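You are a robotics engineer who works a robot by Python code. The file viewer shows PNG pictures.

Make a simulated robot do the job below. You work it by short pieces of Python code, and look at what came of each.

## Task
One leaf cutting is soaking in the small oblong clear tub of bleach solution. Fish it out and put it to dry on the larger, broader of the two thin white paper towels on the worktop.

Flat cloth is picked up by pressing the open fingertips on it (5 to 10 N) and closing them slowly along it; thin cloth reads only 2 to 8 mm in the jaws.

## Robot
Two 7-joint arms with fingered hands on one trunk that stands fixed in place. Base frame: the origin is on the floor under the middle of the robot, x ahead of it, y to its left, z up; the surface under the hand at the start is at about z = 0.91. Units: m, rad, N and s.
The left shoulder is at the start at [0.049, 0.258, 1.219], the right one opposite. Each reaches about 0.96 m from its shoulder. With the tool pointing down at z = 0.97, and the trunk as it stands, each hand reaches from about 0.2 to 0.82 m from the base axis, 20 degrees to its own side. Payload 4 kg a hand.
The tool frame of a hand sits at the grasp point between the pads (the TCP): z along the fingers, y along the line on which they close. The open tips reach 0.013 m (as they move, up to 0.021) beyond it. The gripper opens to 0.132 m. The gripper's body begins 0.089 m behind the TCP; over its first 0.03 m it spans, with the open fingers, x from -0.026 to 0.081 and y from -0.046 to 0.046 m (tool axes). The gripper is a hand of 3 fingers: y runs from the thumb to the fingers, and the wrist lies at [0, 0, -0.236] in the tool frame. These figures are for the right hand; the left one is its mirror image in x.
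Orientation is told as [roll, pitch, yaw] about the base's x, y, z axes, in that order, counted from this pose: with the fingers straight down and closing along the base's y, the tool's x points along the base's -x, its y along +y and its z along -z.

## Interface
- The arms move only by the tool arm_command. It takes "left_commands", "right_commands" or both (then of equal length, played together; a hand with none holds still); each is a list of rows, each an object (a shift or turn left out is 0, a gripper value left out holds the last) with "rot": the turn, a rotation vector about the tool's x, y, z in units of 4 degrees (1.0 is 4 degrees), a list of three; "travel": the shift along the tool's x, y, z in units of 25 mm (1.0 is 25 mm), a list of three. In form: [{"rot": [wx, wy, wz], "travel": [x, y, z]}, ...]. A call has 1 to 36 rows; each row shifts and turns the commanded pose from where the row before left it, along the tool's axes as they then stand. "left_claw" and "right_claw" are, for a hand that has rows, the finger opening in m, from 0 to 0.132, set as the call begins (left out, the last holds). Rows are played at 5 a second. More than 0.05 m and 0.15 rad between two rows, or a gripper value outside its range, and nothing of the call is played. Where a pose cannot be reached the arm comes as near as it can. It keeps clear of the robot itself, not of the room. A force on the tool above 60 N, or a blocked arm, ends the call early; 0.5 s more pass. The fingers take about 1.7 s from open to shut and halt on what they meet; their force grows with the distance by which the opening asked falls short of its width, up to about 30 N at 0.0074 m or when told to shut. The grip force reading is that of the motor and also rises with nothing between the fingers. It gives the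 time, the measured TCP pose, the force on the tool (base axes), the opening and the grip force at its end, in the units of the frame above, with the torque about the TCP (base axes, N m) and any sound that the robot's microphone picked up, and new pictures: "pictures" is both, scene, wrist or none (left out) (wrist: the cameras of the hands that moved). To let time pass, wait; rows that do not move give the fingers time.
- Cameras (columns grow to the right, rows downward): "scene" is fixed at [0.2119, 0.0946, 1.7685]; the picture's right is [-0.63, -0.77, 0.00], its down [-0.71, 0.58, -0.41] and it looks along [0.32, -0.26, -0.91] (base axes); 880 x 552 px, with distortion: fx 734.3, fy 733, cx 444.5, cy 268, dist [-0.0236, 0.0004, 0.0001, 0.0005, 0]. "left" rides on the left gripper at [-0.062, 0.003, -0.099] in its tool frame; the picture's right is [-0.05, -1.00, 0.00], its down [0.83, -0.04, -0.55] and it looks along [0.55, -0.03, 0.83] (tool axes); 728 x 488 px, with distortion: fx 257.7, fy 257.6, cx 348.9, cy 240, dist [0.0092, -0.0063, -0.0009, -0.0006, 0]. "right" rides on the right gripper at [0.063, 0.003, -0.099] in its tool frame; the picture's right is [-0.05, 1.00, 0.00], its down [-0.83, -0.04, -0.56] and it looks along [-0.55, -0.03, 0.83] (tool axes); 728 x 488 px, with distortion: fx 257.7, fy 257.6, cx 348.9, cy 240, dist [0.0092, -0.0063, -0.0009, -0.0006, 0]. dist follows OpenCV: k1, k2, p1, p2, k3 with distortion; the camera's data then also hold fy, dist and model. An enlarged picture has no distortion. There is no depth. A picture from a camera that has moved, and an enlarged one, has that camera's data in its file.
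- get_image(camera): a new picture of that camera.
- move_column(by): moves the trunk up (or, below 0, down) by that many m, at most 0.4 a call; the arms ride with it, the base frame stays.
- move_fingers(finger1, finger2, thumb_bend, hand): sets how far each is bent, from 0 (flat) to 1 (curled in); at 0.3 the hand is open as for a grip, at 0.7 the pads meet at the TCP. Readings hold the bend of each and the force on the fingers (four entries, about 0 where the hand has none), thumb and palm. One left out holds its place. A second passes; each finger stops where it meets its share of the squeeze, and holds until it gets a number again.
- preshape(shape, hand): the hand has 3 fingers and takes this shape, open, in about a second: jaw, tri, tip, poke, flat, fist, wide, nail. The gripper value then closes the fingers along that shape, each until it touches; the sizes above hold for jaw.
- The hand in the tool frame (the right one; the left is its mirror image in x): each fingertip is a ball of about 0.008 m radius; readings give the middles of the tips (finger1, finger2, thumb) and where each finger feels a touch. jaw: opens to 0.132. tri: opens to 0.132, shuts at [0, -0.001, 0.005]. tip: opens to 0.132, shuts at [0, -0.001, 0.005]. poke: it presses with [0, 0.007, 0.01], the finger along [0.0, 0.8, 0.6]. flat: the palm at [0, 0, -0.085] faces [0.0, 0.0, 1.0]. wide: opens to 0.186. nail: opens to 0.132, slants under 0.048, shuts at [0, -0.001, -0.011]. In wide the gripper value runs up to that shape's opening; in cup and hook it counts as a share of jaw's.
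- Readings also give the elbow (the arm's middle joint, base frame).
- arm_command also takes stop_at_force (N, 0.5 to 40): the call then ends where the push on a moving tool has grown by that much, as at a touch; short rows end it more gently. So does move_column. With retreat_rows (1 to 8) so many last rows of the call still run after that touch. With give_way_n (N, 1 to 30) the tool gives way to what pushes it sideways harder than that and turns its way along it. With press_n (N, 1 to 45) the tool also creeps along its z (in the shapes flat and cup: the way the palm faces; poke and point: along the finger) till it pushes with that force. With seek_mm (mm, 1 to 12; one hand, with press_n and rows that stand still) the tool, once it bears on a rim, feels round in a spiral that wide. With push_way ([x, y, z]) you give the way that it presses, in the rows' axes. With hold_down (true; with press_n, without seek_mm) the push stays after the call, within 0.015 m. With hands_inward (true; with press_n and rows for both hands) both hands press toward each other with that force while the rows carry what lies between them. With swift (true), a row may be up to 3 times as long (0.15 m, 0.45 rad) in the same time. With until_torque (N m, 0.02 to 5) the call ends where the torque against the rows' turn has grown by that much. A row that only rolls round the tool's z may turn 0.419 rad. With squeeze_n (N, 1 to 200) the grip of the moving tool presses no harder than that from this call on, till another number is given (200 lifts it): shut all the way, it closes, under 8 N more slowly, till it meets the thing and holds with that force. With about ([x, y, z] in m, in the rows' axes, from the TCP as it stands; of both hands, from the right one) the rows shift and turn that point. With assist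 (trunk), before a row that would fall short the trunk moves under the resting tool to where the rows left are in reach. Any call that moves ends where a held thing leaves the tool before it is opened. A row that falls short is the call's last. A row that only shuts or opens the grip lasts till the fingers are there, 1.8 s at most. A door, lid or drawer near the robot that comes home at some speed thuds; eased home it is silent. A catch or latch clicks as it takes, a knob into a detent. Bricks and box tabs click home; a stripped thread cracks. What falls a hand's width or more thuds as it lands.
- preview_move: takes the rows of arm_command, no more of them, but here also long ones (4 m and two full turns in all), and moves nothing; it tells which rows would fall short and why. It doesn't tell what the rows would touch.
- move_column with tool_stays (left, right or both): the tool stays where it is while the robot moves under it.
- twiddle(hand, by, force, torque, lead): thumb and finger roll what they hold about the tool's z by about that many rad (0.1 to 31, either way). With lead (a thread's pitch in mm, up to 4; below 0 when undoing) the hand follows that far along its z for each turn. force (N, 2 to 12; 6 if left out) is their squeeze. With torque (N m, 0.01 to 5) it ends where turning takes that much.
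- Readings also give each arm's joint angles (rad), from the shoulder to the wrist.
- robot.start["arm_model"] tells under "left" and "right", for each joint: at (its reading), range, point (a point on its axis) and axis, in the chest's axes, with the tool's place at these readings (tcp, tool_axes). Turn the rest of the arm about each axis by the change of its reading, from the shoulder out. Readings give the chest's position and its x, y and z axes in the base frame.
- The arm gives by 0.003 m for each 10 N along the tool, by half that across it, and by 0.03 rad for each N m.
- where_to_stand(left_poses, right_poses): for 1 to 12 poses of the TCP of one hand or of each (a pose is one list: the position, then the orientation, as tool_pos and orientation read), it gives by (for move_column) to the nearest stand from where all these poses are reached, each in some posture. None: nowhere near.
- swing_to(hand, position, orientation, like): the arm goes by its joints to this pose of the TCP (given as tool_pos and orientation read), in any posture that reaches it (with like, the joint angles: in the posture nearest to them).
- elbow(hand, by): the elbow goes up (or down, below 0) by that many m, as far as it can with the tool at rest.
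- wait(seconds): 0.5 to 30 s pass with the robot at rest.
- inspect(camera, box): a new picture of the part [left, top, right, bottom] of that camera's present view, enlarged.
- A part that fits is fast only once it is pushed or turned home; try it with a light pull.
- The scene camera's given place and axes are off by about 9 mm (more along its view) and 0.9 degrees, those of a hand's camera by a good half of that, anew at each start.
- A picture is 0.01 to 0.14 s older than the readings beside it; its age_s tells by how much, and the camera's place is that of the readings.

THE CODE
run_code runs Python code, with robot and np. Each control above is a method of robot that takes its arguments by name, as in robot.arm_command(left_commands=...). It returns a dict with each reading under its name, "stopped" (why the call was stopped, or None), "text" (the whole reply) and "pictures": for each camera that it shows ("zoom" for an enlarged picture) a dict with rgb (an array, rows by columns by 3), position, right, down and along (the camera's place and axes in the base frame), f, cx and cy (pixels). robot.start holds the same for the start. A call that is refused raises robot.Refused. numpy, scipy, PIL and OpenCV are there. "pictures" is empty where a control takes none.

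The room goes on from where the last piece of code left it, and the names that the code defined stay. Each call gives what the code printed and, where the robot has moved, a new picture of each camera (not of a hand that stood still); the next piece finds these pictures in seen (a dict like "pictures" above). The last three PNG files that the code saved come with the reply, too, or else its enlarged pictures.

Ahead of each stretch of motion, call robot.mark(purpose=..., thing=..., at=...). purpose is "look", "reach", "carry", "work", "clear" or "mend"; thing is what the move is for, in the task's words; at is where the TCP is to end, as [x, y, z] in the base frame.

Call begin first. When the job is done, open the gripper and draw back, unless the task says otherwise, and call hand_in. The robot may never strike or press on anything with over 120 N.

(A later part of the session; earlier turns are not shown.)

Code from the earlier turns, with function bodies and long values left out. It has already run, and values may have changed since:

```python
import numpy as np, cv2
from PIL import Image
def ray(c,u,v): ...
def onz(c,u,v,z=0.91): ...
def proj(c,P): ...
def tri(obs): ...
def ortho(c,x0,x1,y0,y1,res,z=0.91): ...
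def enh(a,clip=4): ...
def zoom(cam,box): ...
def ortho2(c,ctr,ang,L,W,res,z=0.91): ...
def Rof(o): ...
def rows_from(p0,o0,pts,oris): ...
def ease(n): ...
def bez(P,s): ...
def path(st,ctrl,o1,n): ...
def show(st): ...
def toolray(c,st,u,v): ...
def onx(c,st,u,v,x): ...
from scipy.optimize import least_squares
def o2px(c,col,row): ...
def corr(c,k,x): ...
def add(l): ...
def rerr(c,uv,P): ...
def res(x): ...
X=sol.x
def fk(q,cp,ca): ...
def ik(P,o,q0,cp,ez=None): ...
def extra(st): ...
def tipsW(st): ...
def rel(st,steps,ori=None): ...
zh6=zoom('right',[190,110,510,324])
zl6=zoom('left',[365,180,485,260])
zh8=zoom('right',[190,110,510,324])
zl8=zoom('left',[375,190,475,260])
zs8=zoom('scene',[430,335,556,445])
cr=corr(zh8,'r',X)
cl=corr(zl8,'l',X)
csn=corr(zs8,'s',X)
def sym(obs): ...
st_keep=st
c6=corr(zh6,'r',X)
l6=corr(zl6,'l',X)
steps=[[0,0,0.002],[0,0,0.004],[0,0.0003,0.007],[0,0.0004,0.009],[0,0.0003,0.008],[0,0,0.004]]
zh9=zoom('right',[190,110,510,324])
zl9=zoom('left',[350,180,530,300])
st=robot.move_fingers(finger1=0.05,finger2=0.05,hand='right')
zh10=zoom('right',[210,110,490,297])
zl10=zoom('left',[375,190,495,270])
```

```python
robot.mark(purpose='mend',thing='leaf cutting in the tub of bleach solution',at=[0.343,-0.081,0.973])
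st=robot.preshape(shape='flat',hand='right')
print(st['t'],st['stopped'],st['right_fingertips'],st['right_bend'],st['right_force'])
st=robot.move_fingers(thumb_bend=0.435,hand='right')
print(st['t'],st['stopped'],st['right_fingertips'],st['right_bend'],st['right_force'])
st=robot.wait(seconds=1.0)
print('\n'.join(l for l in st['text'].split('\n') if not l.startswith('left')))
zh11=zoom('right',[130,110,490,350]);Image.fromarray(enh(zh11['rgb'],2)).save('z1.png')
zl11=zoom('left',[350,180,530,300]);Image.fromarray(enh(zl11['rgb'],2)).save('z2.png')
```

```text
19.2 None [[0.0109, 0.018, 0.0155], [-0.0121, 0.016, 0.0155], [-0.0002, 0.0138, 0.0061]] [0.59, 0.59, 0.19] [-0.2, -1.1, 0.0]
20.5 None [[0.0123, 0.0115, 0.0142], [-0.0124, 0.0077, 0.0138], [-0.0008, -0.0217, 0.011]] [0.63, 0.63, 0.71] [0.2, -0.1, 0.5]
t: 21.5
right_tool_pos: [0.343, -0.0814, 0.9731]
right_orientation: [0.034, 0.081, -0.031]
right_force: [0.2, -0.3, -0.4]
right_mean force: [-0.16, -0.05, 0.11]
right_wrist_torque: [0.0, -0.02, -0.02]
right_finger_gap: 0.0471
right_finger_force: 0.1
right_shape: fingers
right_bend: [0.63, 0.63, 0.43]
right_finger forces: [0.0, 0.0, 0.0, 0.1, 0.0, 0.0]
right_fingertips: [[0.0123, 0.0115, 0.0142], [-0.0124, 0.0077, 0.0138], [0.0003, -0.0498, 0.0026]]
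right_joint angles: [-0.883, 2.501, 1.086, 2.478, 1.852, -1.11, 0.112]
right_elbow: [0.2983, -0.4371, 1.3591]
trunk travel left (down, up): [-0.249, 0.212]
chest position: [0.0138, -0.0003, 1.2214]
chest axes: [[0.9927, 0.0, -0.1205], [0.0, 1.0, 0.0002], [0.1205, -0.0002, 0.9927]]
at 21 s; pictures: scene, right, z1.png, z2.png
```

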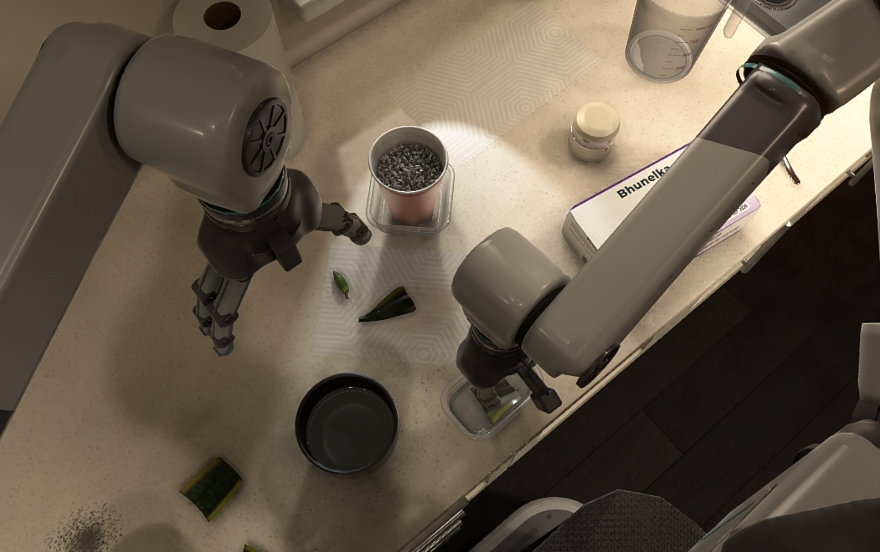

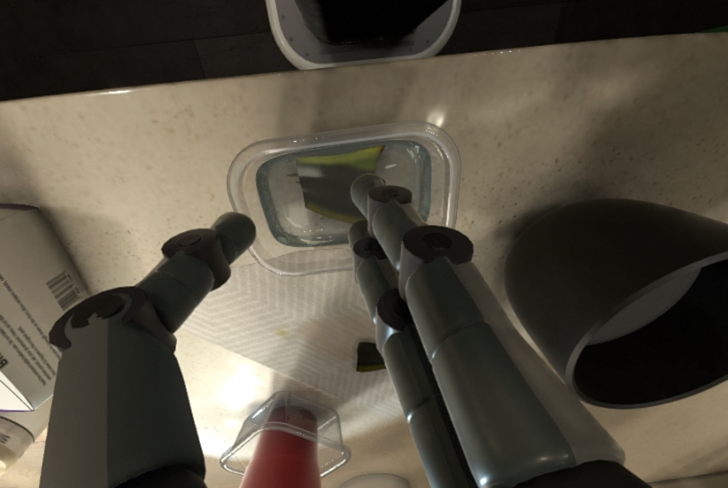

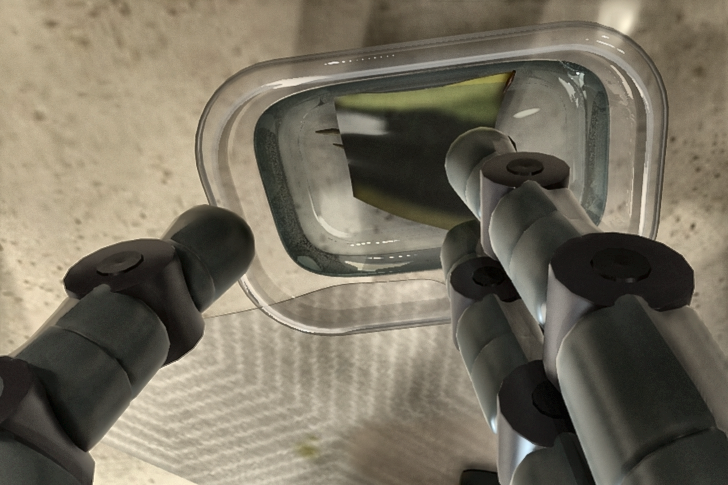

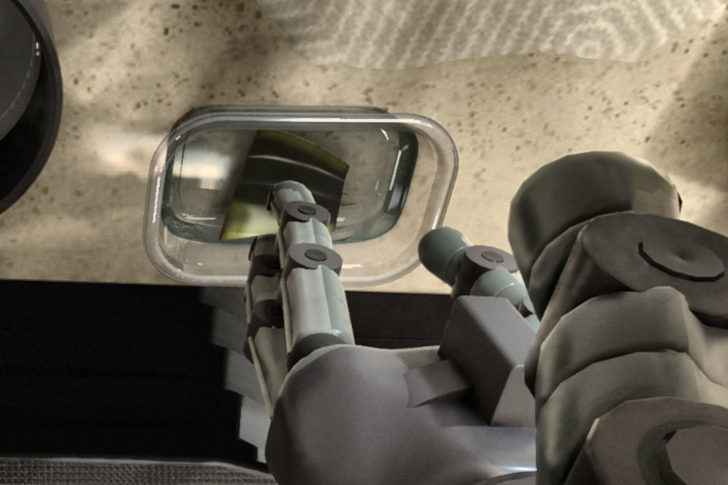

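```python
cr=corr(zh11,'r',X);cl=corr(zl11,'l',X)
print('f1 j3',onx(cr,st,525,167,0.0205),'f1 j2',onx(cr,st,622,264,0.0215),'f2 j3',onx(cr,st,487,275,-0.0035),onx(cl,st,307,211,-0.0205),'f2 j2',onx(cl,st,315,256,-0.0215))
print('t j3',onx(cr,st,119,264,0.009),onx(cl,st,490,257,-0.009),sym([(cr,(119,264),0,1),(cl,(490,257),0,-1)]))
hh=corr(seen['right'],'r',X)
print('t j2',onx(hh,st,101,318,0.011))
print('tips seen',onx(cr,st,480,163,0.012),onx(cr,st,473,253,-0.012),onx(cr,st,218,241,0.0))
c=corr(zh10,'r',X);l=corr(zl10,'l',X)
for p in [(454,91),(438,130),(427,170),(420,220),(417,260),(419,298),(223,126),(231,170),(240,215),(247,252),(198,169)]:
    print(p,onz(c,*p,0.920))
print(tri([(c,247,252),(l,372,188)]),tri([(c,223,126),(l,351,286)]),tri([(c,198,169),(l,383,244)]))
Image.fromarray(enh(np.hstack([ortho(c,0.29,0.40,-0.15,-0.01,0.0002,0.9475),ortho(c,0.29,0.40,-0.15,-0.01,0.0002,0.921)]),2)).save('z1.png')
```

```text
f1 j3 [ 0.0205  0.0185 -0.0092] f1 j2 [ 0.0215  0.0262 -0.0422] f2 j3 [-0.0035  0.0118 -0.0079] [-0.0205  0.0124 -0.0092] f2 j2 [-0.0215  0.0205 -0.0429]
t j3 [ 0.009  -0.0551 -0.0177] [-0.009  -0.0548 -0.0155] (array([-0.0446, -0.0312,  0.0175]), array([-0., -0., -0.,  0.]))
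t j2 [ 0.011  -0.0566 -0.0544]
tips seen [0.012  0.0117 0.0135] [-0.012   0.0098  0.0139] [ 0.     -0.0478  0.0045]
(454, 91) [ 0.3183 -0.0547  0.92  ]
(438, 130) [ 0.3263 -0.0584  0.92  ]
(427, 170) [ 0.3351 -0.0612  0.92  ]
(420, 220) [ 0.347  -0.0633  0.92  ]
(417, 260) [ 0.3572 -0.0645  0.92  ]
(419, 298) [ 0.3676 -0.0644  0.92  ]
(223, 126) [ 0.3212 -0.1061  0.92  ]
(231, 170) [ 0.331 -0.106  0.92 ]
(240, 215) [ 0.3418 -0.1058  0.92  ]
(247, 252) [ 0.3512 -0.1057  0.92  ]
(198, 169) [ 0.3301 -0.1135  0.92  ]
(array([ 0.3505, -0.1053,  0.9219]), [0.0, 0.0]) (array([ 0.3205, -0.1055,  0.9244]), [0.0003, 0.0003]) (array([ 0.3307, -0.1141,  0.918 ]), [0.0002, 0.0002])
at 21 s; pictures: z1.png
```

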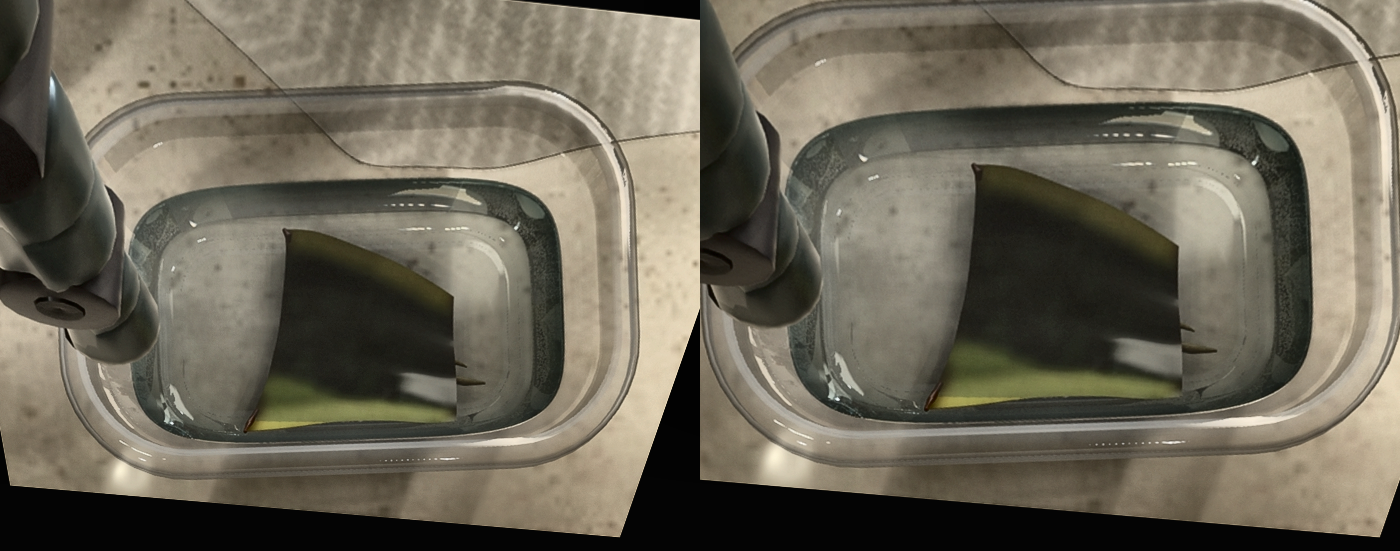

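```python
tp=np.array([[0.0123,0.0115,0.0142],[-0.0124,0.0077,0.0138],[0.0003,-0.0548,0.0030]])
q0=np.array(st['right_joint angles']);cp=np.array(st['chest position']);ca=st['chest axes']
def tcp_for(thumb,o): return np.array(thumb)-Rof(o)@tp[2]
for o in ([0.19,0.08,0],[0.19,0.12,0],[0.19,0.15,0]):
    print(o)
    for th in ([0.340,-0.114,0.945],[0.340,-0.1105,0.9205]):
        P=tcp_for(th,o)
        q,el=ik(P,o,q0,cp);print('  ',P,q.round(2),el.round(3))
    print((P+tp@Rof(o).T))
```

```text
[0.19, 0.08, 0]
   [ 0.3414 -0.0608  0.9582] [-0.95  2.44  1.05  2.5   1.74 -0.97  0.08] [ 0.3   -0.455  1.338]
   [ 0.3414 -0.0573  0.9337] [-1.    2.47  1.01  2.48  1.65 -0.93  0.11] [ 0.31  -0.447  1.328]
[[ 0.3282 -0.0433  0.923 ]
 [ 0.3528 -0.0471  0.9207]
 [ 0.34   -0.1105  0.9205]]
[0.19, 0.12, 0]
   [ 0.3419 -0.0608  0.9582] [-0.96  2.44  1.07  2.47  1.8  -0.98  0.03] [ 0.301 -0.454  1.335]
   [ 0.3419 -0.0573  0.9337] [-1.01  2.47  1.02  2.45  1.72 -0.94  0.06] [ 0.312 -0.446  1.326]
[[ 0.3283 -0.0433  0.9234]
 [ 0.3528 -0.0471  0.9202]
 [ 0.34   -0.1105  0.9205]]
[0.19, 0.15, 0]
   [ 0.3423 -0.0608  0.9581] [-0.98  2.44  1.08  2.44  1.85 -0.99  0.  ] [ 0.303 -0.454  1.333]
   [ 0.3423 -0.0573  0.9336] [-1.02  2.48  1.03  2.43  1.77 -0.95  0.03] [ 0.313 -0.446  1.323]
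[[ 0.3284 -0.0433  0.9238]
 [ 0.3527 -0.0471  0.9198]
 [ 0.34   -0.1105  0.9205]]
at 21 s; pictures: none, as the robot has not moved
```

```python
robot.mark(purpose='reach',thing='leaf cutting in the tub of bleach solution',at=[0.342,-0.058,0.934])
st=robot.move_fingers(thumb_bend=0.405,hand='right')
print(st['stopped'],st['right_fingertips'],st['right_bend'])
tp=np.array(st['right_fingertips'])
ori=[0.19,0.11,0]
P1=tcp_for([0.340,-0.1135,0.962],ori);P2=tcp_for([0.340,-0.1135,0.950],ori)
print(P1,P2)
if abs(np.linalg.norm(tp[0]-tp[2])-0.069)<0.005:
    p0=np.array(st['right_tool_pos']);o0=np.array(st['right_orientation']);ss=ease(7)
    rows=rows_from(p0,o0,[bez([p0,P1,P2],s) for s in ss],[o0+(np.array(ori)-o0)*min(1,s*1.3) for s in ss])
    st=robot.arm_command(right_commands=rows,squeeze_n=5,stop_at_force=2)
    show(st);extra(st);print(st.get('right_touch'),st['right_shape']);print(tipsW(st))
zh12=zoom('right',[130,110,490,350]);Image.fromarray(enh(zh12['rgb'],2)).save('z1.png')
zl12=zoom('left',[375,190,495,270]);Image.fromarray(enh(zl12['rgb'],2)).save('z2.png')
```

```text
None [[0.0123, 0.0115, 0.0142], [-0.0124, 0.0077, 0.0138], [-0.0003, -0.0582, 0.004]] [0.63, 0.63, 0.42]
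[ 0.3413 -0.0571  0.9769] [ 0.3413 -0.0571  0.9649]
stopped None
t 24.3
right_tool_pos [0.3404, -0.0567, 0.966]
right_orientation [0.185, 0.114, -0.002]
right_force [0.1, -0.3, 0.6]
right_wrist_torque [-0.02, -0.02, 0.0]
right_finger_gap 0.0585
right_finger_force 0.1
right_bend [0.63, 0.63, 0.41]
right_finger forces [0.0, 0.0, 0.1, 0.1, 0.1, 0.1]
right_fingertips [[0.0123, 0.0115, 0.0142], [-0.0124, 0.0077, 0.0138], [0.0, -0.0617, 0.0036]]
right_joint angles [-0.963, 2.45, 1.098, 2.477, 1.806, -1.0, 0.063]
right_elbow [0.3018, -0.4545, 1.3379]
chest position [0.0125, -0.0006, 1.2237]
["right joints allow a turn about the tool's z of: [2.967, -2.967]"]
None fingers
[[ 0.3269 -0.0428  0.9556]
 [ 0.3514 -0.0466  0.9525]
 [ 0.3386 -0.1167  0.9512]]
at 24 s; pictures: scene, right, z1.png, z2.png
```

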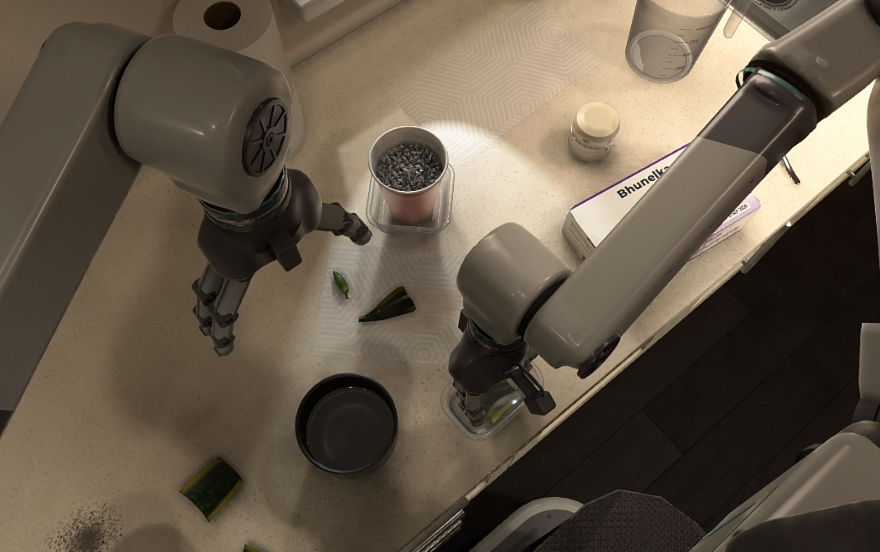

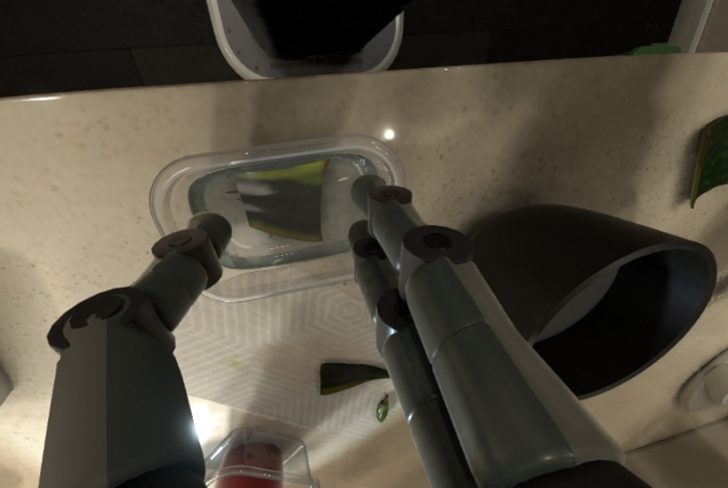

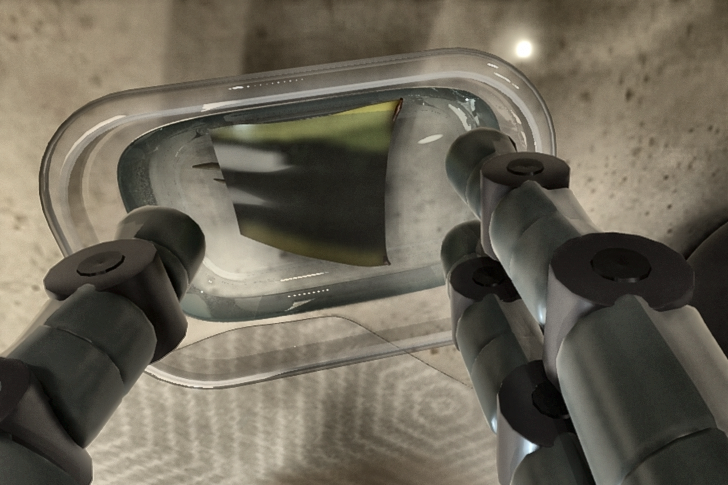

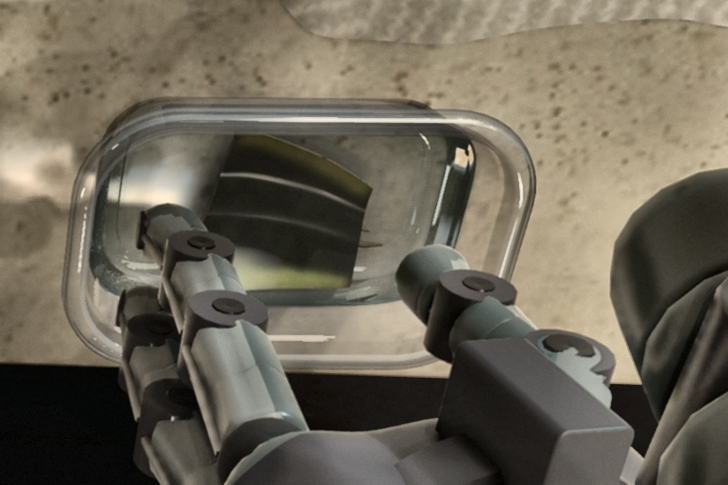

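```python
cr=corr(zh12,'r',X)
print('t j3',onx(cr,st,100,263,0.009),'tip',onx(cr,st,167,244,0.0))
steps=[[0.0004,0,-0.003],[0.0005,0.0003,-0.005],[0.0005,0.0003,-0.005],[0,0,-0.005],[0,0,-0.004],[0,0,-0.003],[0,0,-0.002]]+[[0,0,-0.001]]*7
st=robot.arm_command(right_commands=rel(st,steps),stop_at_force=2)
show(st);extra(st);print(st.get('right_touch'),st['right_shape']);print(tipsW(st))
zh13=zoom('right',[130,110,490,350]);Image.fromarray(enh(zh13['rgb'],2)).save('z1.png')
zl13=zoom('left',[375,190,495,270]);Image.fromarray(enh(zl13['rgb'],2)).save('z2.png')
```

```text
t j3 [ 0.009  -0.0586 -0.0172] tip [ 0.     -0.0588  0.0038]
stopped stopped in row 9 (right hand): the force on the tool changed by as much as was asked; the commanded pose now lies on the row's line, as far along as the tool got
t 26.6
right_tool_pos [0.3418, -0.0555, 0.9373]
right_orientation [0.185, 0.114, -0.002]
right_force [-0.4, 0.0, 2.1]
right_wrist_torque [-0.06, 0.01, 0.0]
right_finger_gap 0.061
right_finger_force 1.1
right_bend [0.63, 0.63, 0.4]
right_finger forces [0.1, 0.0, 0.1, 0.0, 1.5, 0.0]
right_fingertips [[0.0123, 0.0115, 0.0142], [-0.0124, 0.0077, 0.0138], [-0.0006, -0.0646, 0.0046]]
right_joint angles [-1.004, 2.48, 1.033, 2.464, 1.714, -0.951, 0.087]
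right_elbow [0.3116, -0.4474, 1.3312]
chest position [0.0127, -0.0007, 1.2236]
["right joints allow a turn about the tool's z of: [2.967, -2.967]", "stopped in row 9 (right hand): the force on the tool changed by as much as was asked; the commanded pose now lies on the row's line, as far along as the tool got"]
[None, None, [-0.005, -0.072, 0.0109]] fingers
[[ 0.3283 -0.0416  0.9269]
 [ 0.3528 -0.0454  0.9238]
 [ 0.3404 -0.1181  0.9209]]
at 27 s; pictures: scene, right, z1.png, z2.png
```

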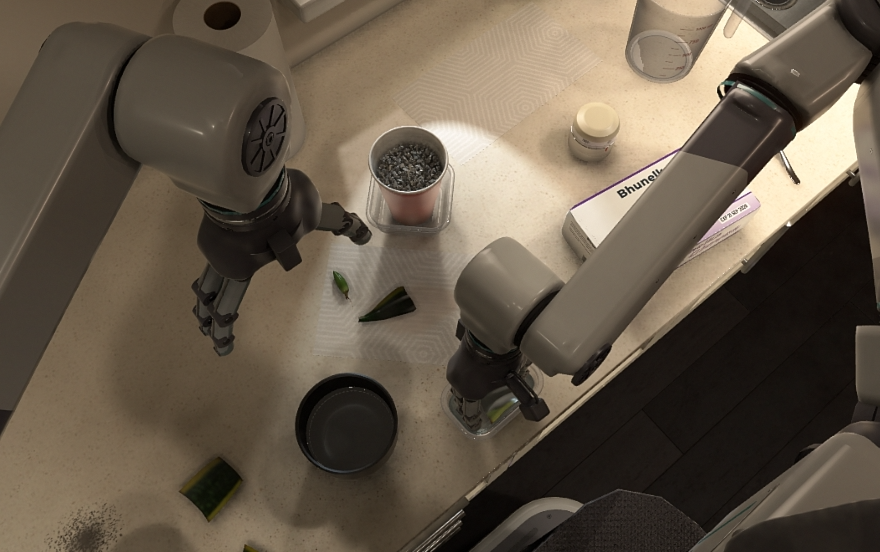

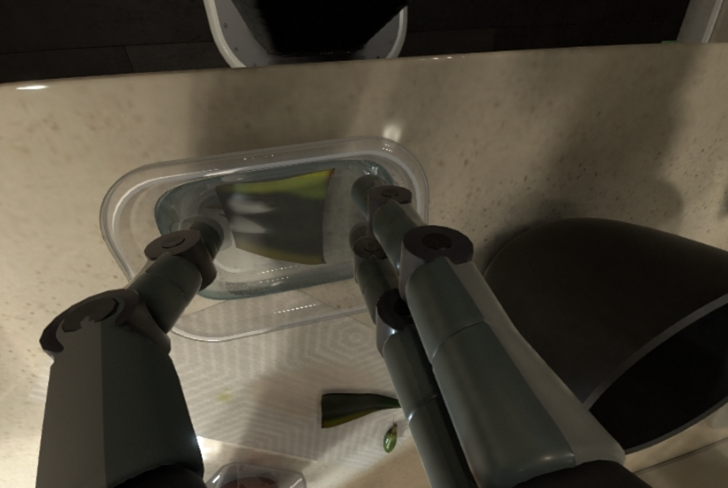

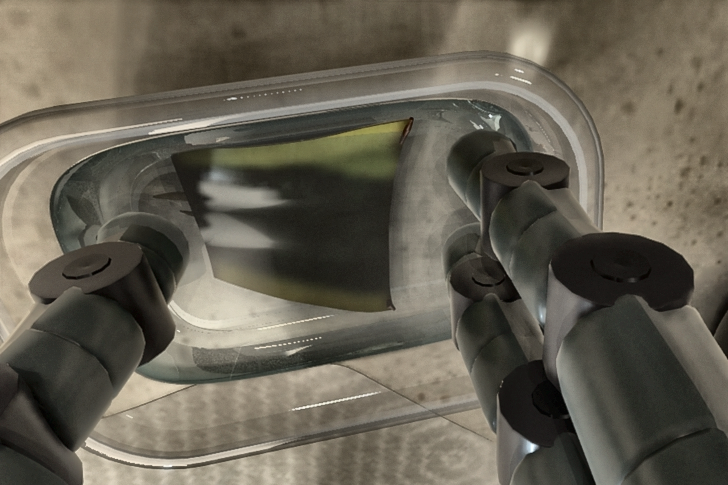

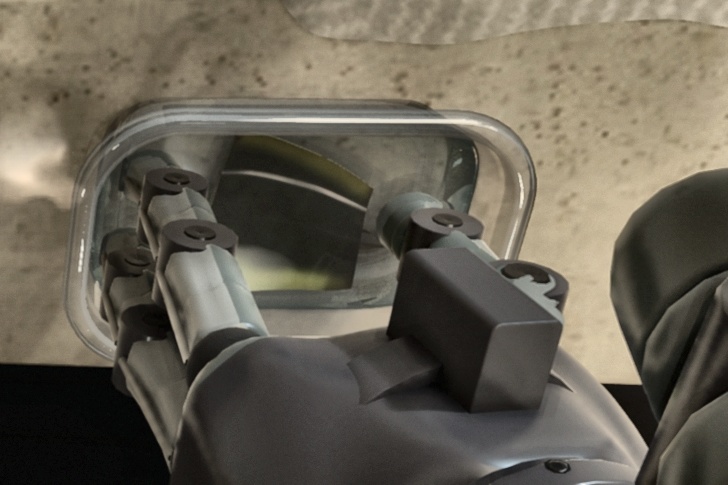

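```python
robot.mark(purpose='reach',thing='leaf cutting in the tub of bleach solution',at=[0.342,-0.057,0.934])
st=robot.move_fingers(thumb_bend=0.435,hand='right')
print(st['stopped'],st['right_fingertips'],st['right_bend'],st['right_finger forces'],st['right_force'],st.get('right_touch'));print(tipsW(st))
zh14=zoom('right',[130,110,490,350]);Image.fromarray(enh(zh14['rgb'],2)).save('z1.png')
zl14=zoom('left',[375,190,495,270]);Image.fromarray(enh(zl14['rgb'],2)).save('z2.png')
```

```text
None [[0.0123, 0.0115, 0.0142], [-0.0124, 0.0077, 0.0138], [0.0003, -0.0549, 0.0051]] [0.63, 0.63, 0.44] [0.0, 0.1, 0.0, 0.1, 0.3, 0.0] [0.2, 0.0, -0.4] None
[[ 0.3281 -0.0415  0.9271]
 [ 0.3526 -0.0453  0.9241]
 [ 0.3397 -0.1085  0.9223]]
at 28 s; pictures: scene, right, z1.png, z2.png
```

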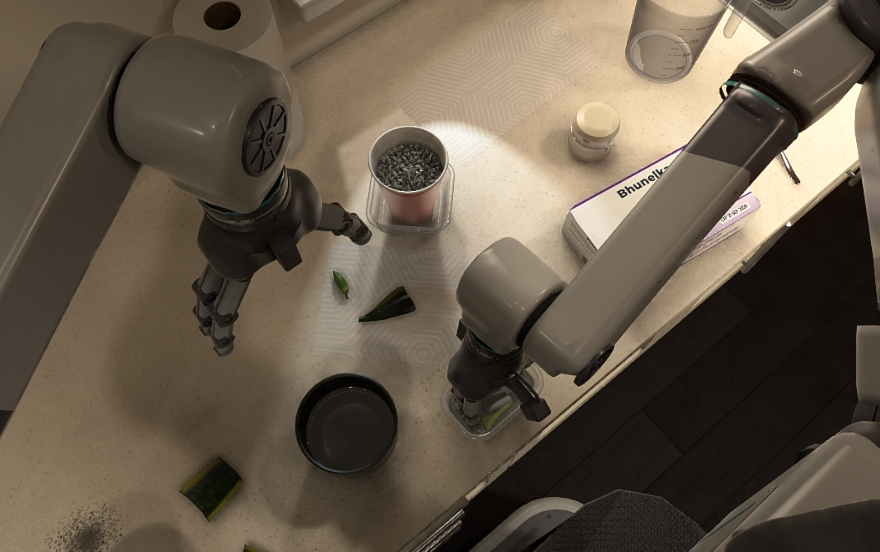

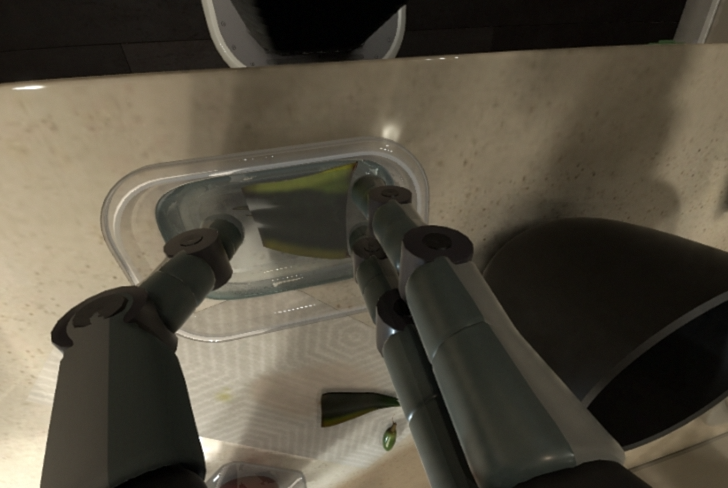

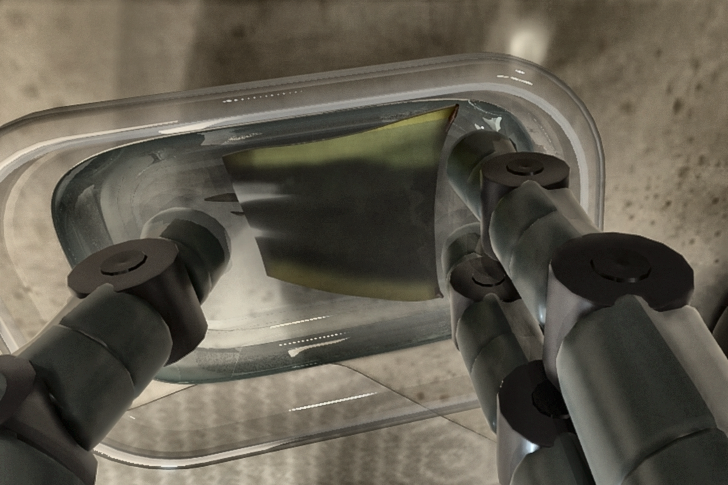

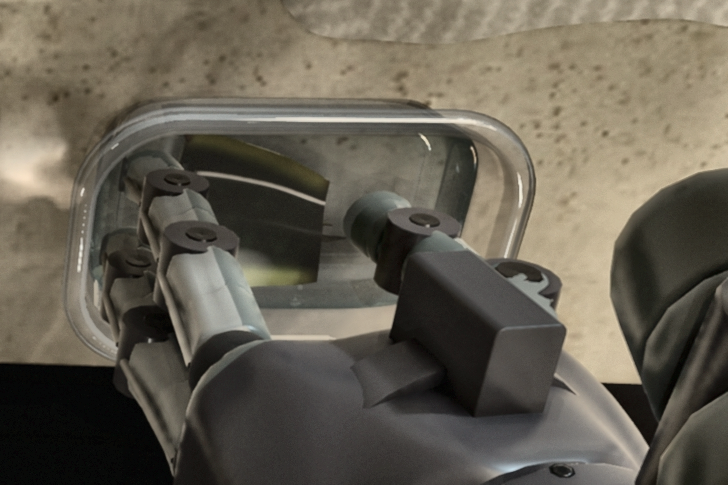

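```python
tp=np.array(st['right_fingertips']);th=tipsW(st)[2]
o0=np.array(st['right_orientation']);o1=np.array([0.152,0.095,o0[2]])
n=5;oris=[o0+(o1-o0)*(i+1)/n for i in range(n)]
pts=[tcp_for(th+np.array([0,0,-0.0013])*(i+1)/n,oris[i]) for i in range(n)]
rows=rows_from(st['right_tool_pos'],o0,pts,oris)
st=robot.arm_command(right_commands=rows,stop_at_force=2,squeeze_n=5)
show(st);extra(st);print(st.get('right_touch'));print(tipsW(st))
zh15=zoom('right',[130,110,490,350]);Image.fromarray(enh(zh15['rgb'],2)).save('z1.png')
zl15=zoom('left',[375,190,495,270]);Image.fromarray(enh(zl15['rgb'],2)).save('z2.png')
```

```text
stopped stopped in row 5 (right hand): the force on the tool changed by as much as was asked; the commanded pose now lies on the row's line, as far along as the tool got
t 29.9
right_tool_pos [0.3427, -0.0578, 0.9345]
right_orientation [0.15, 0.097, -0.005]
right_force [-0.5, -0.6, 1.5]
right_wrist_torque [-0.14, -0.01, -0.02]
right_finger_gap 0.0517
right_finger_force 0.8
right_bend [0.64, 0.63, 0.45]
right_finger forces [0.1, 0.0, 0.0, 0.0, 2.2, 0.0]
right_fingertips [[0.0124, 0.01, 0.0134], [-0.0124, 0.0077, 0.0138], [-0.0001, -0.0541, 0.0053]]
right_joint angles [-0.995, 2.512, 1.028, 2.463, 1.698, -0.965, 0.122]
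right_elbow [0.3154, -0.4382, 1.3345]
chest position [0.0125, -0.0006, 1.2236]
["right joints allow a turn about the tool's z of: [2.793, -3.142]", "stopped in row 5 (right hand): the force on the tool changed by as much as was asked; the commanded pose now lies on the row's line, as far along as the tool got"]
[None, None, [-0.0047, -0.0607, 0.0128]]
[[ 0.3293 -0.0458  0.924 ]
 [ 0.3539 -0.0482  0.9209]
 [ 0.3412 -0.1105  0.9212]]
at 30 s; pictures: scene, z1.png, z2.png
```

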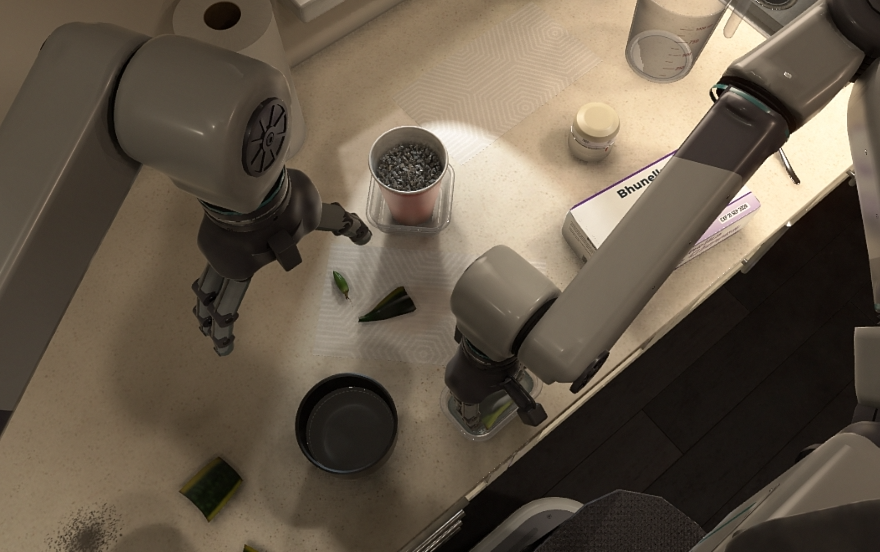

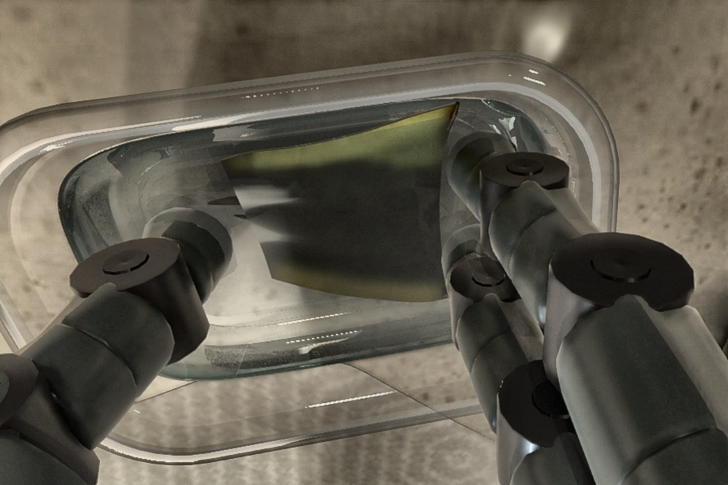

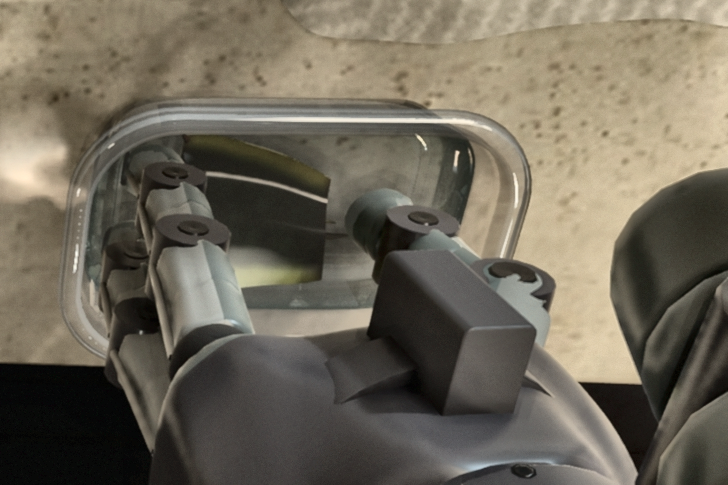

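```python
st=robot.move_fingers(thumb_bend=0.54,hand='right')
show(st);extra(st);print(st.get('right_touch'));print(tipsW(st))
zh16=zoom('right',[130,110,490,350]);Image.fromarray(enh(zh16['rgb'],2)).save('z1.png')
zl16=zoom('left',[375,190,495,270]);Image.fromarray(enh(zl16['rgb'],2)).save('z2.png')
```

```text
stopped None
t 30.8
right_tool_pos [0.3418, -0.0559, 0.9355]
right_orientation [0.156, 0.101, -0.005]
right_force [-0.8, -0.3, 3.6]
right_wrist_torque [-0.14, -0.02, 0.01]
right_finger_gap 0.0443
right_finger_force 1.6
right_bend [0.63, 0.63, 0.45]
right_finger forces [0.2, 0.2, 0.0, 0.1, 2.8, 0.1]
right_fingertips [[0.0125, 0.0113, 0.0134], [-0.0124, 0.0077, 0.0138], [0.0001, -0.047, 0.0046]]
right_joint angles [-0.995, 2.506, 1.028, 2.464, 1.696, -0.96, 0.119]
right_elbow [0.3167, -0.4363, 1.3303]
chest position [0.0125, -0.0005, 1.2236]
[]
[None, None, [-0.0051, -0.0509, 0.015]]
[[ 0.3283 -0.0426  0.9253]
 [ 0.3529 -0.0462  0.9219]
 [ 0.3403 -0.1016  0.9237]]
at 31 s; pictures: scene, right, z1.png, z2.png
```

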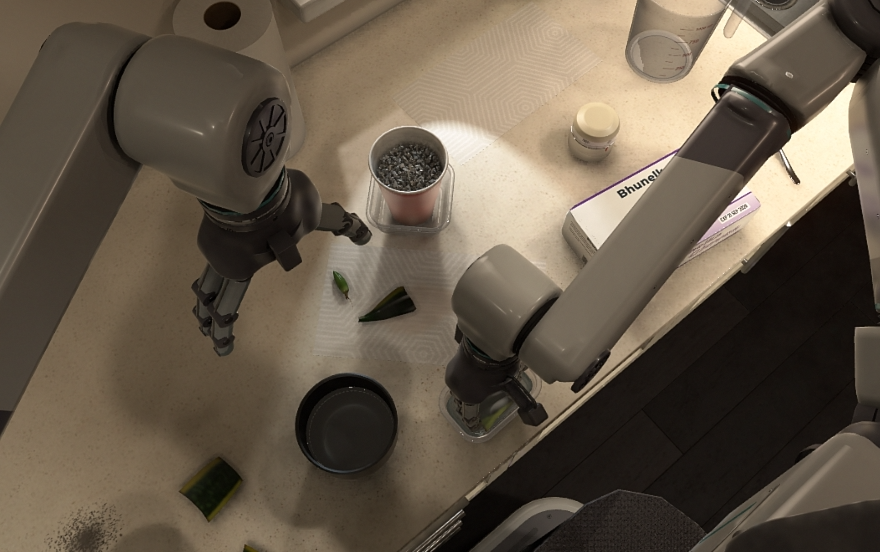

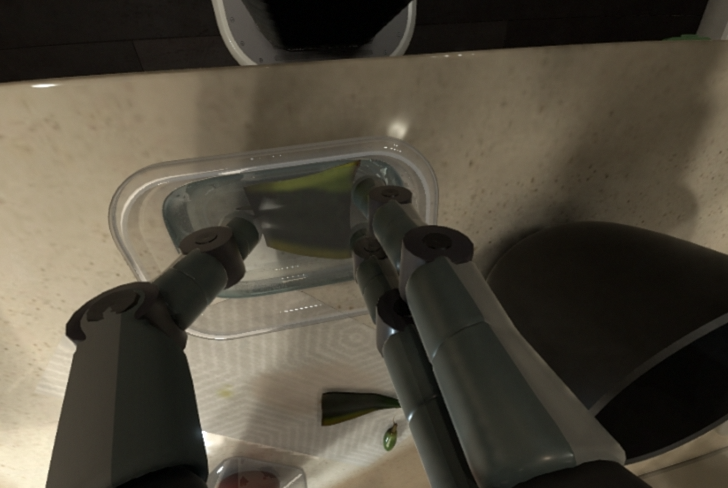

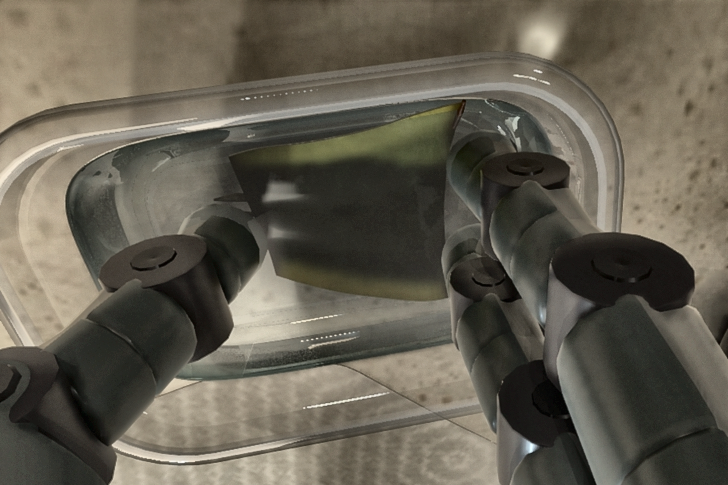

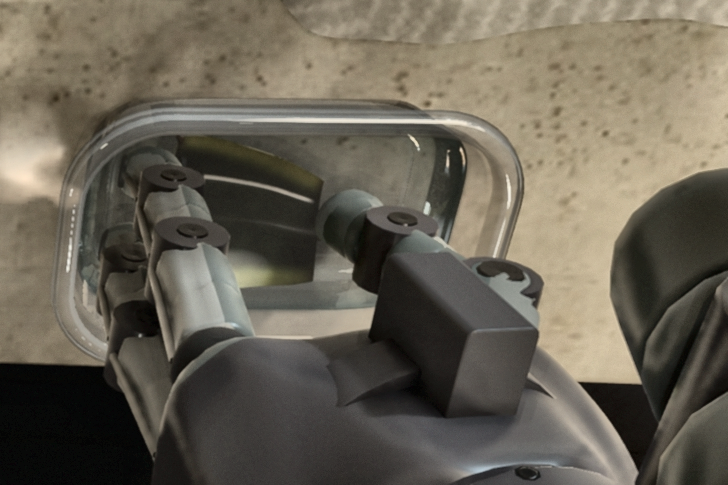

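```python
robot.mark(purpose='carry',thing='leaf cutting',at=[0.342,-0.058,0.985])
steps=[[0,0,0.0005],[0,0,0.0005],[0,0,0],[0,0,0],[0,0,0]]
st=robot.arm_command(right_commands=rel(st,steps))
show(st);extra(st);print(st.get('right_touch'),st.get('right_mean force'));print(tipsW(st))
zh17=zoom('right',[130,110,490,350]);Image.fromarray(enh(zh17['rgb'],2)).save('z1.png')
zl17=zoom('left',[375,190,495,270]);Image.fromarray(enh(zl17['rgb'],2)).save('z2.png')
```

```text
stopped None
t 32.3
right_tool_pos [0.3418, -0.0561, 0.9356]
right_orientation [0.162, 0.1, -0.005]
right_force [0.7, -0.1, 1.2]
right_wrist_torque [-0.02, 0.0, 0.02]
right_finger_gap 0.0406
right_finger_force 1.0
right_bend [0.62, 0.62, 0.43]
right_finger forces [0.9, 0.1, 0.0, 0.0, 1.3, 0.0]
right_fingertips [[0.0118, 0.013, 0.0149], [-0.0118, 0.012, 0.0156], [-0.0006, -0.0411, 0.0048]]
right_joint angles [-0.995, 2.503, 1.026, 2.466, 1.696, -0.958, 0.117]
right_elbow [0.315, -0.4399, 1.3333]
chest position [0.0126, -0.0006, 1.2236]
["right joints allow a turn about the tool's z of: [2.793, -3.142]"]
[[0.0143, 0.0074, 0.0176], None, [0.0011, -0.0368, 0.0121]] [0.06, -0.37, 0.82]
[[ 0.3289 -0.0408  0.9242]
 [ 0.3523 -0.0418  0.921 ]
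 [ 0.3411 -0.0959  0.9242]]
at 32 s; pictures: scene, right, z1.png, z2.png
```

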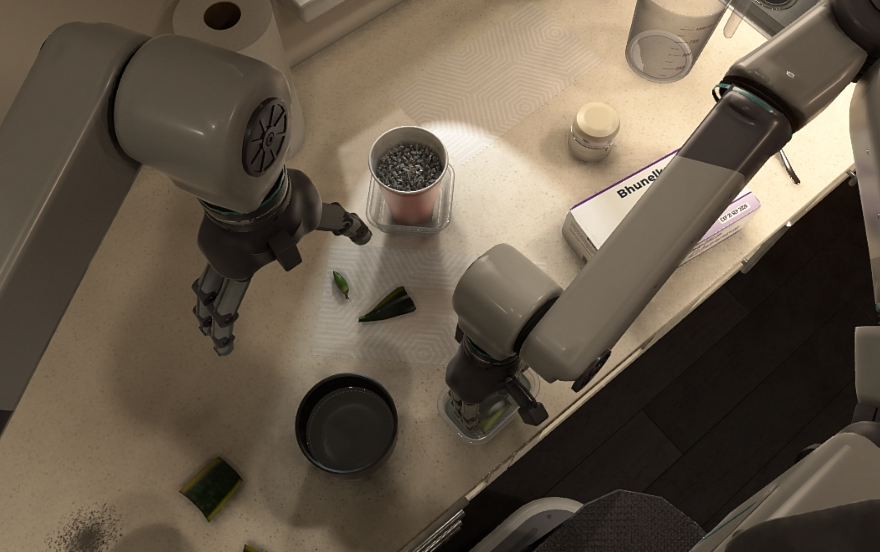

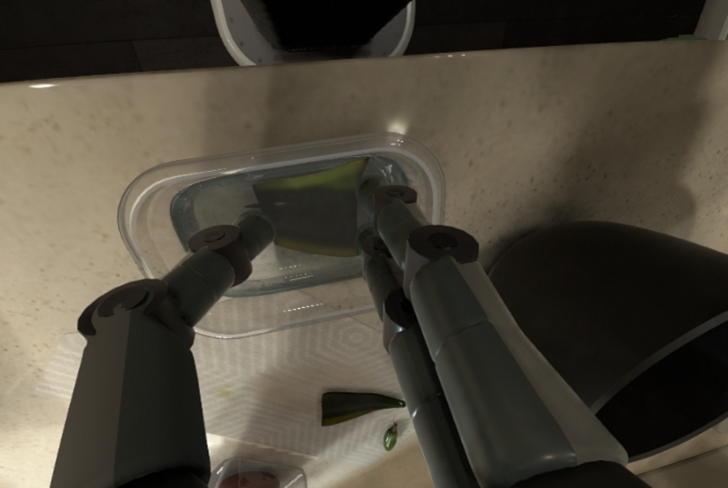

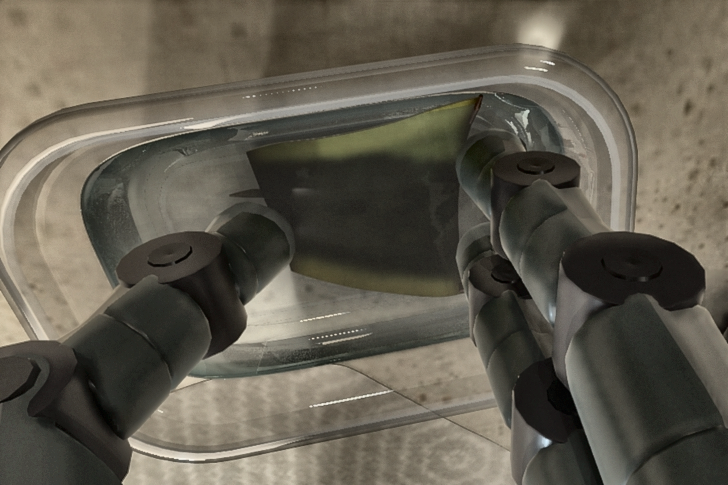

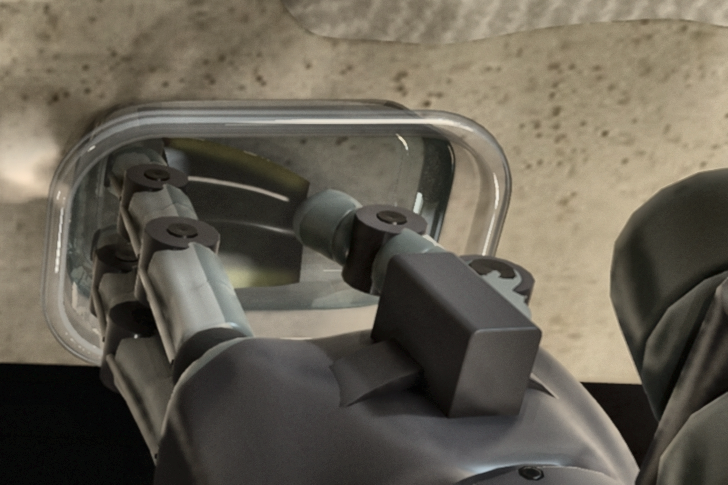

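```python
cr=corr(zh17,'r',X);cl=corr(zl17,'l',X)
print('far narrow',tri([(cr,292,268),(cl,309,180)]))
print('near narrow',tri([(cr,247,152),(cl,299,283)]))
print('far wide',tri([(cr,463,293),(cl,165,138)]))
za=zoom('right',[220,165,330,265]);Image.fromarray(enh(za['rgb'],3)).save('z1.png')
zb2=zoom('left',[390,205,445,245]);Image.fromarray(enh(zb2['rgb'],3)).save('z2.png')
zs3=zoom('scene',[430,360,540,445]);Image.fromarray(enh(zs3['rgb'],3)).save('z3.png')
```

```text
far narrow (array([ 0.3519, -0.0874,  0.9215]), [0.0006, 0.0006])
near narrow (array([ 0.3219, -0.0899,  0.9262]), [0.0005, 0.0005])
far wide (array([ 0.364 , -0.0464,  0.9238]), [0.0002, 0.0002])
at 32 s; pictures: z1.png, z2.png, z3.png
```

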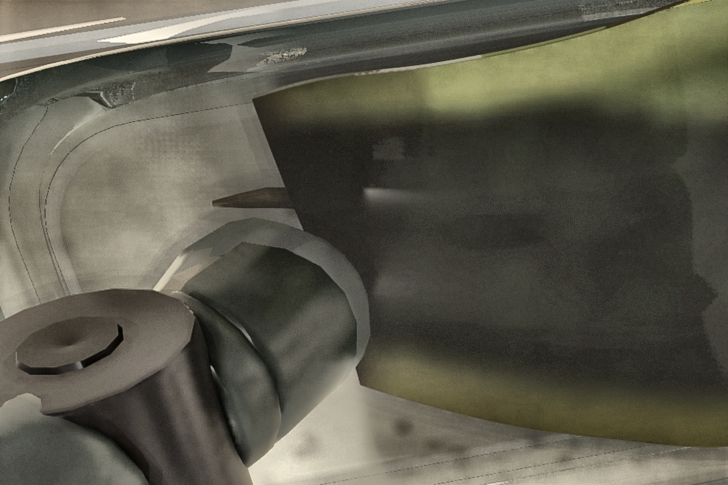

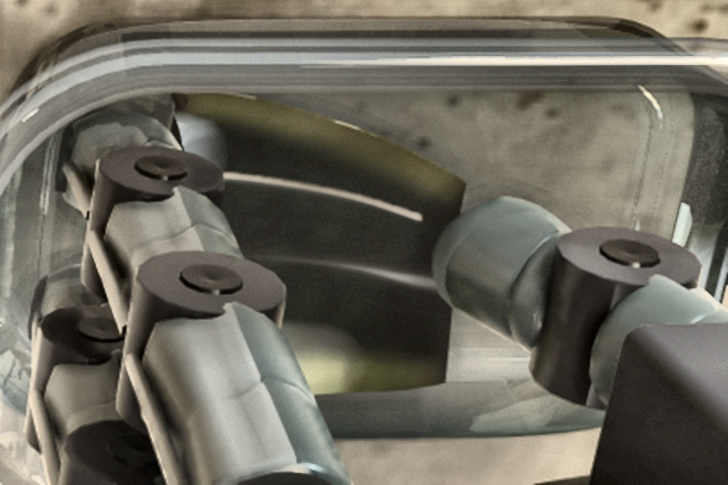

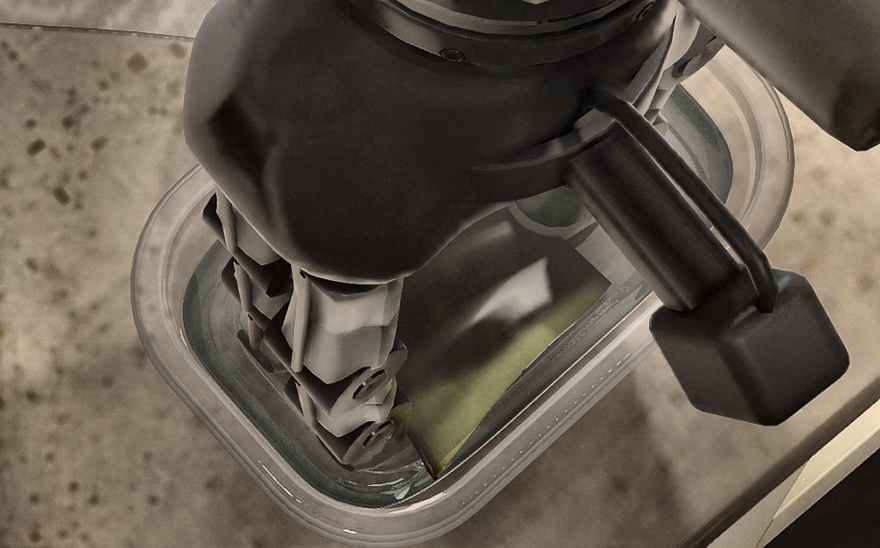

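```python
steps=[[0,0,0.0005],[0,-0.0002,0.0008],[0,-0.0003,0.0012],[0,-0.0004,0.0015],[0,-0.0005,0.002],[0,-0.0005,0.002]]
st=robot.arm_command(right_commands=rel(st,steps))
show(st);extra(st);print(st.get('right_touch'),st.get('right_mean force'));print(tipsW(st))
zh18=zoom('right',[130,110,490,350]);Image.fromarray(enh(zh18['rgb'],2)).save('z1.png')
zl18=zoom('left',[375,190,495,270]);Image.fromarray(enh(zl18['rgb'],2)).save('z2.png')
```

```text
stopped stopped in row 5 (right hand): the held thing left the tool; the commanded pose is now the measured one
t 33.7
right_tool_pos [0.343, -0.0563, 0.9395]
right_orientation [0.162, 0.1, -0.005]
right_force [0.4, 0.6, 0.7]
right_wrist_torque [0.0, -0.01, 0.04]
right_finger_gap 0.0298
right_finger_force 0.4
right_bend [0.64, 0.64, 0.42]
right_finger forces [0.2, 0.2, 0.0, 0.0, 0.0, 0.1]
right_fingertips [[0.0122, 0.011, 0.0142], [-0.0124, 0.0072, 0.0144], [-0.0001, -0.0316, 0.0045]]
right_joint angles [-0.986, 2.496, 1.033, 2.47, 1.71, -0.963, 0.108]
right_elbow [0.311, -0.441, 1.3349]
chest position [0.0126, -0.0006, 1.2236]
["right joints allow a turn about the tool's z of: [2.793, -2.967]", 'stopped in row 5 (right hand): the held thing left the tool; the commanded pose is now the measured one']
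None None
[[ 0.3297 -0.0431  0.9285]
 [ 0.3541 -0.0469  0.9253]
 [ 0.342  -0.0868  0.93  ]]
at 34 s; pictures: scene, right, z1.png, z2.png
```

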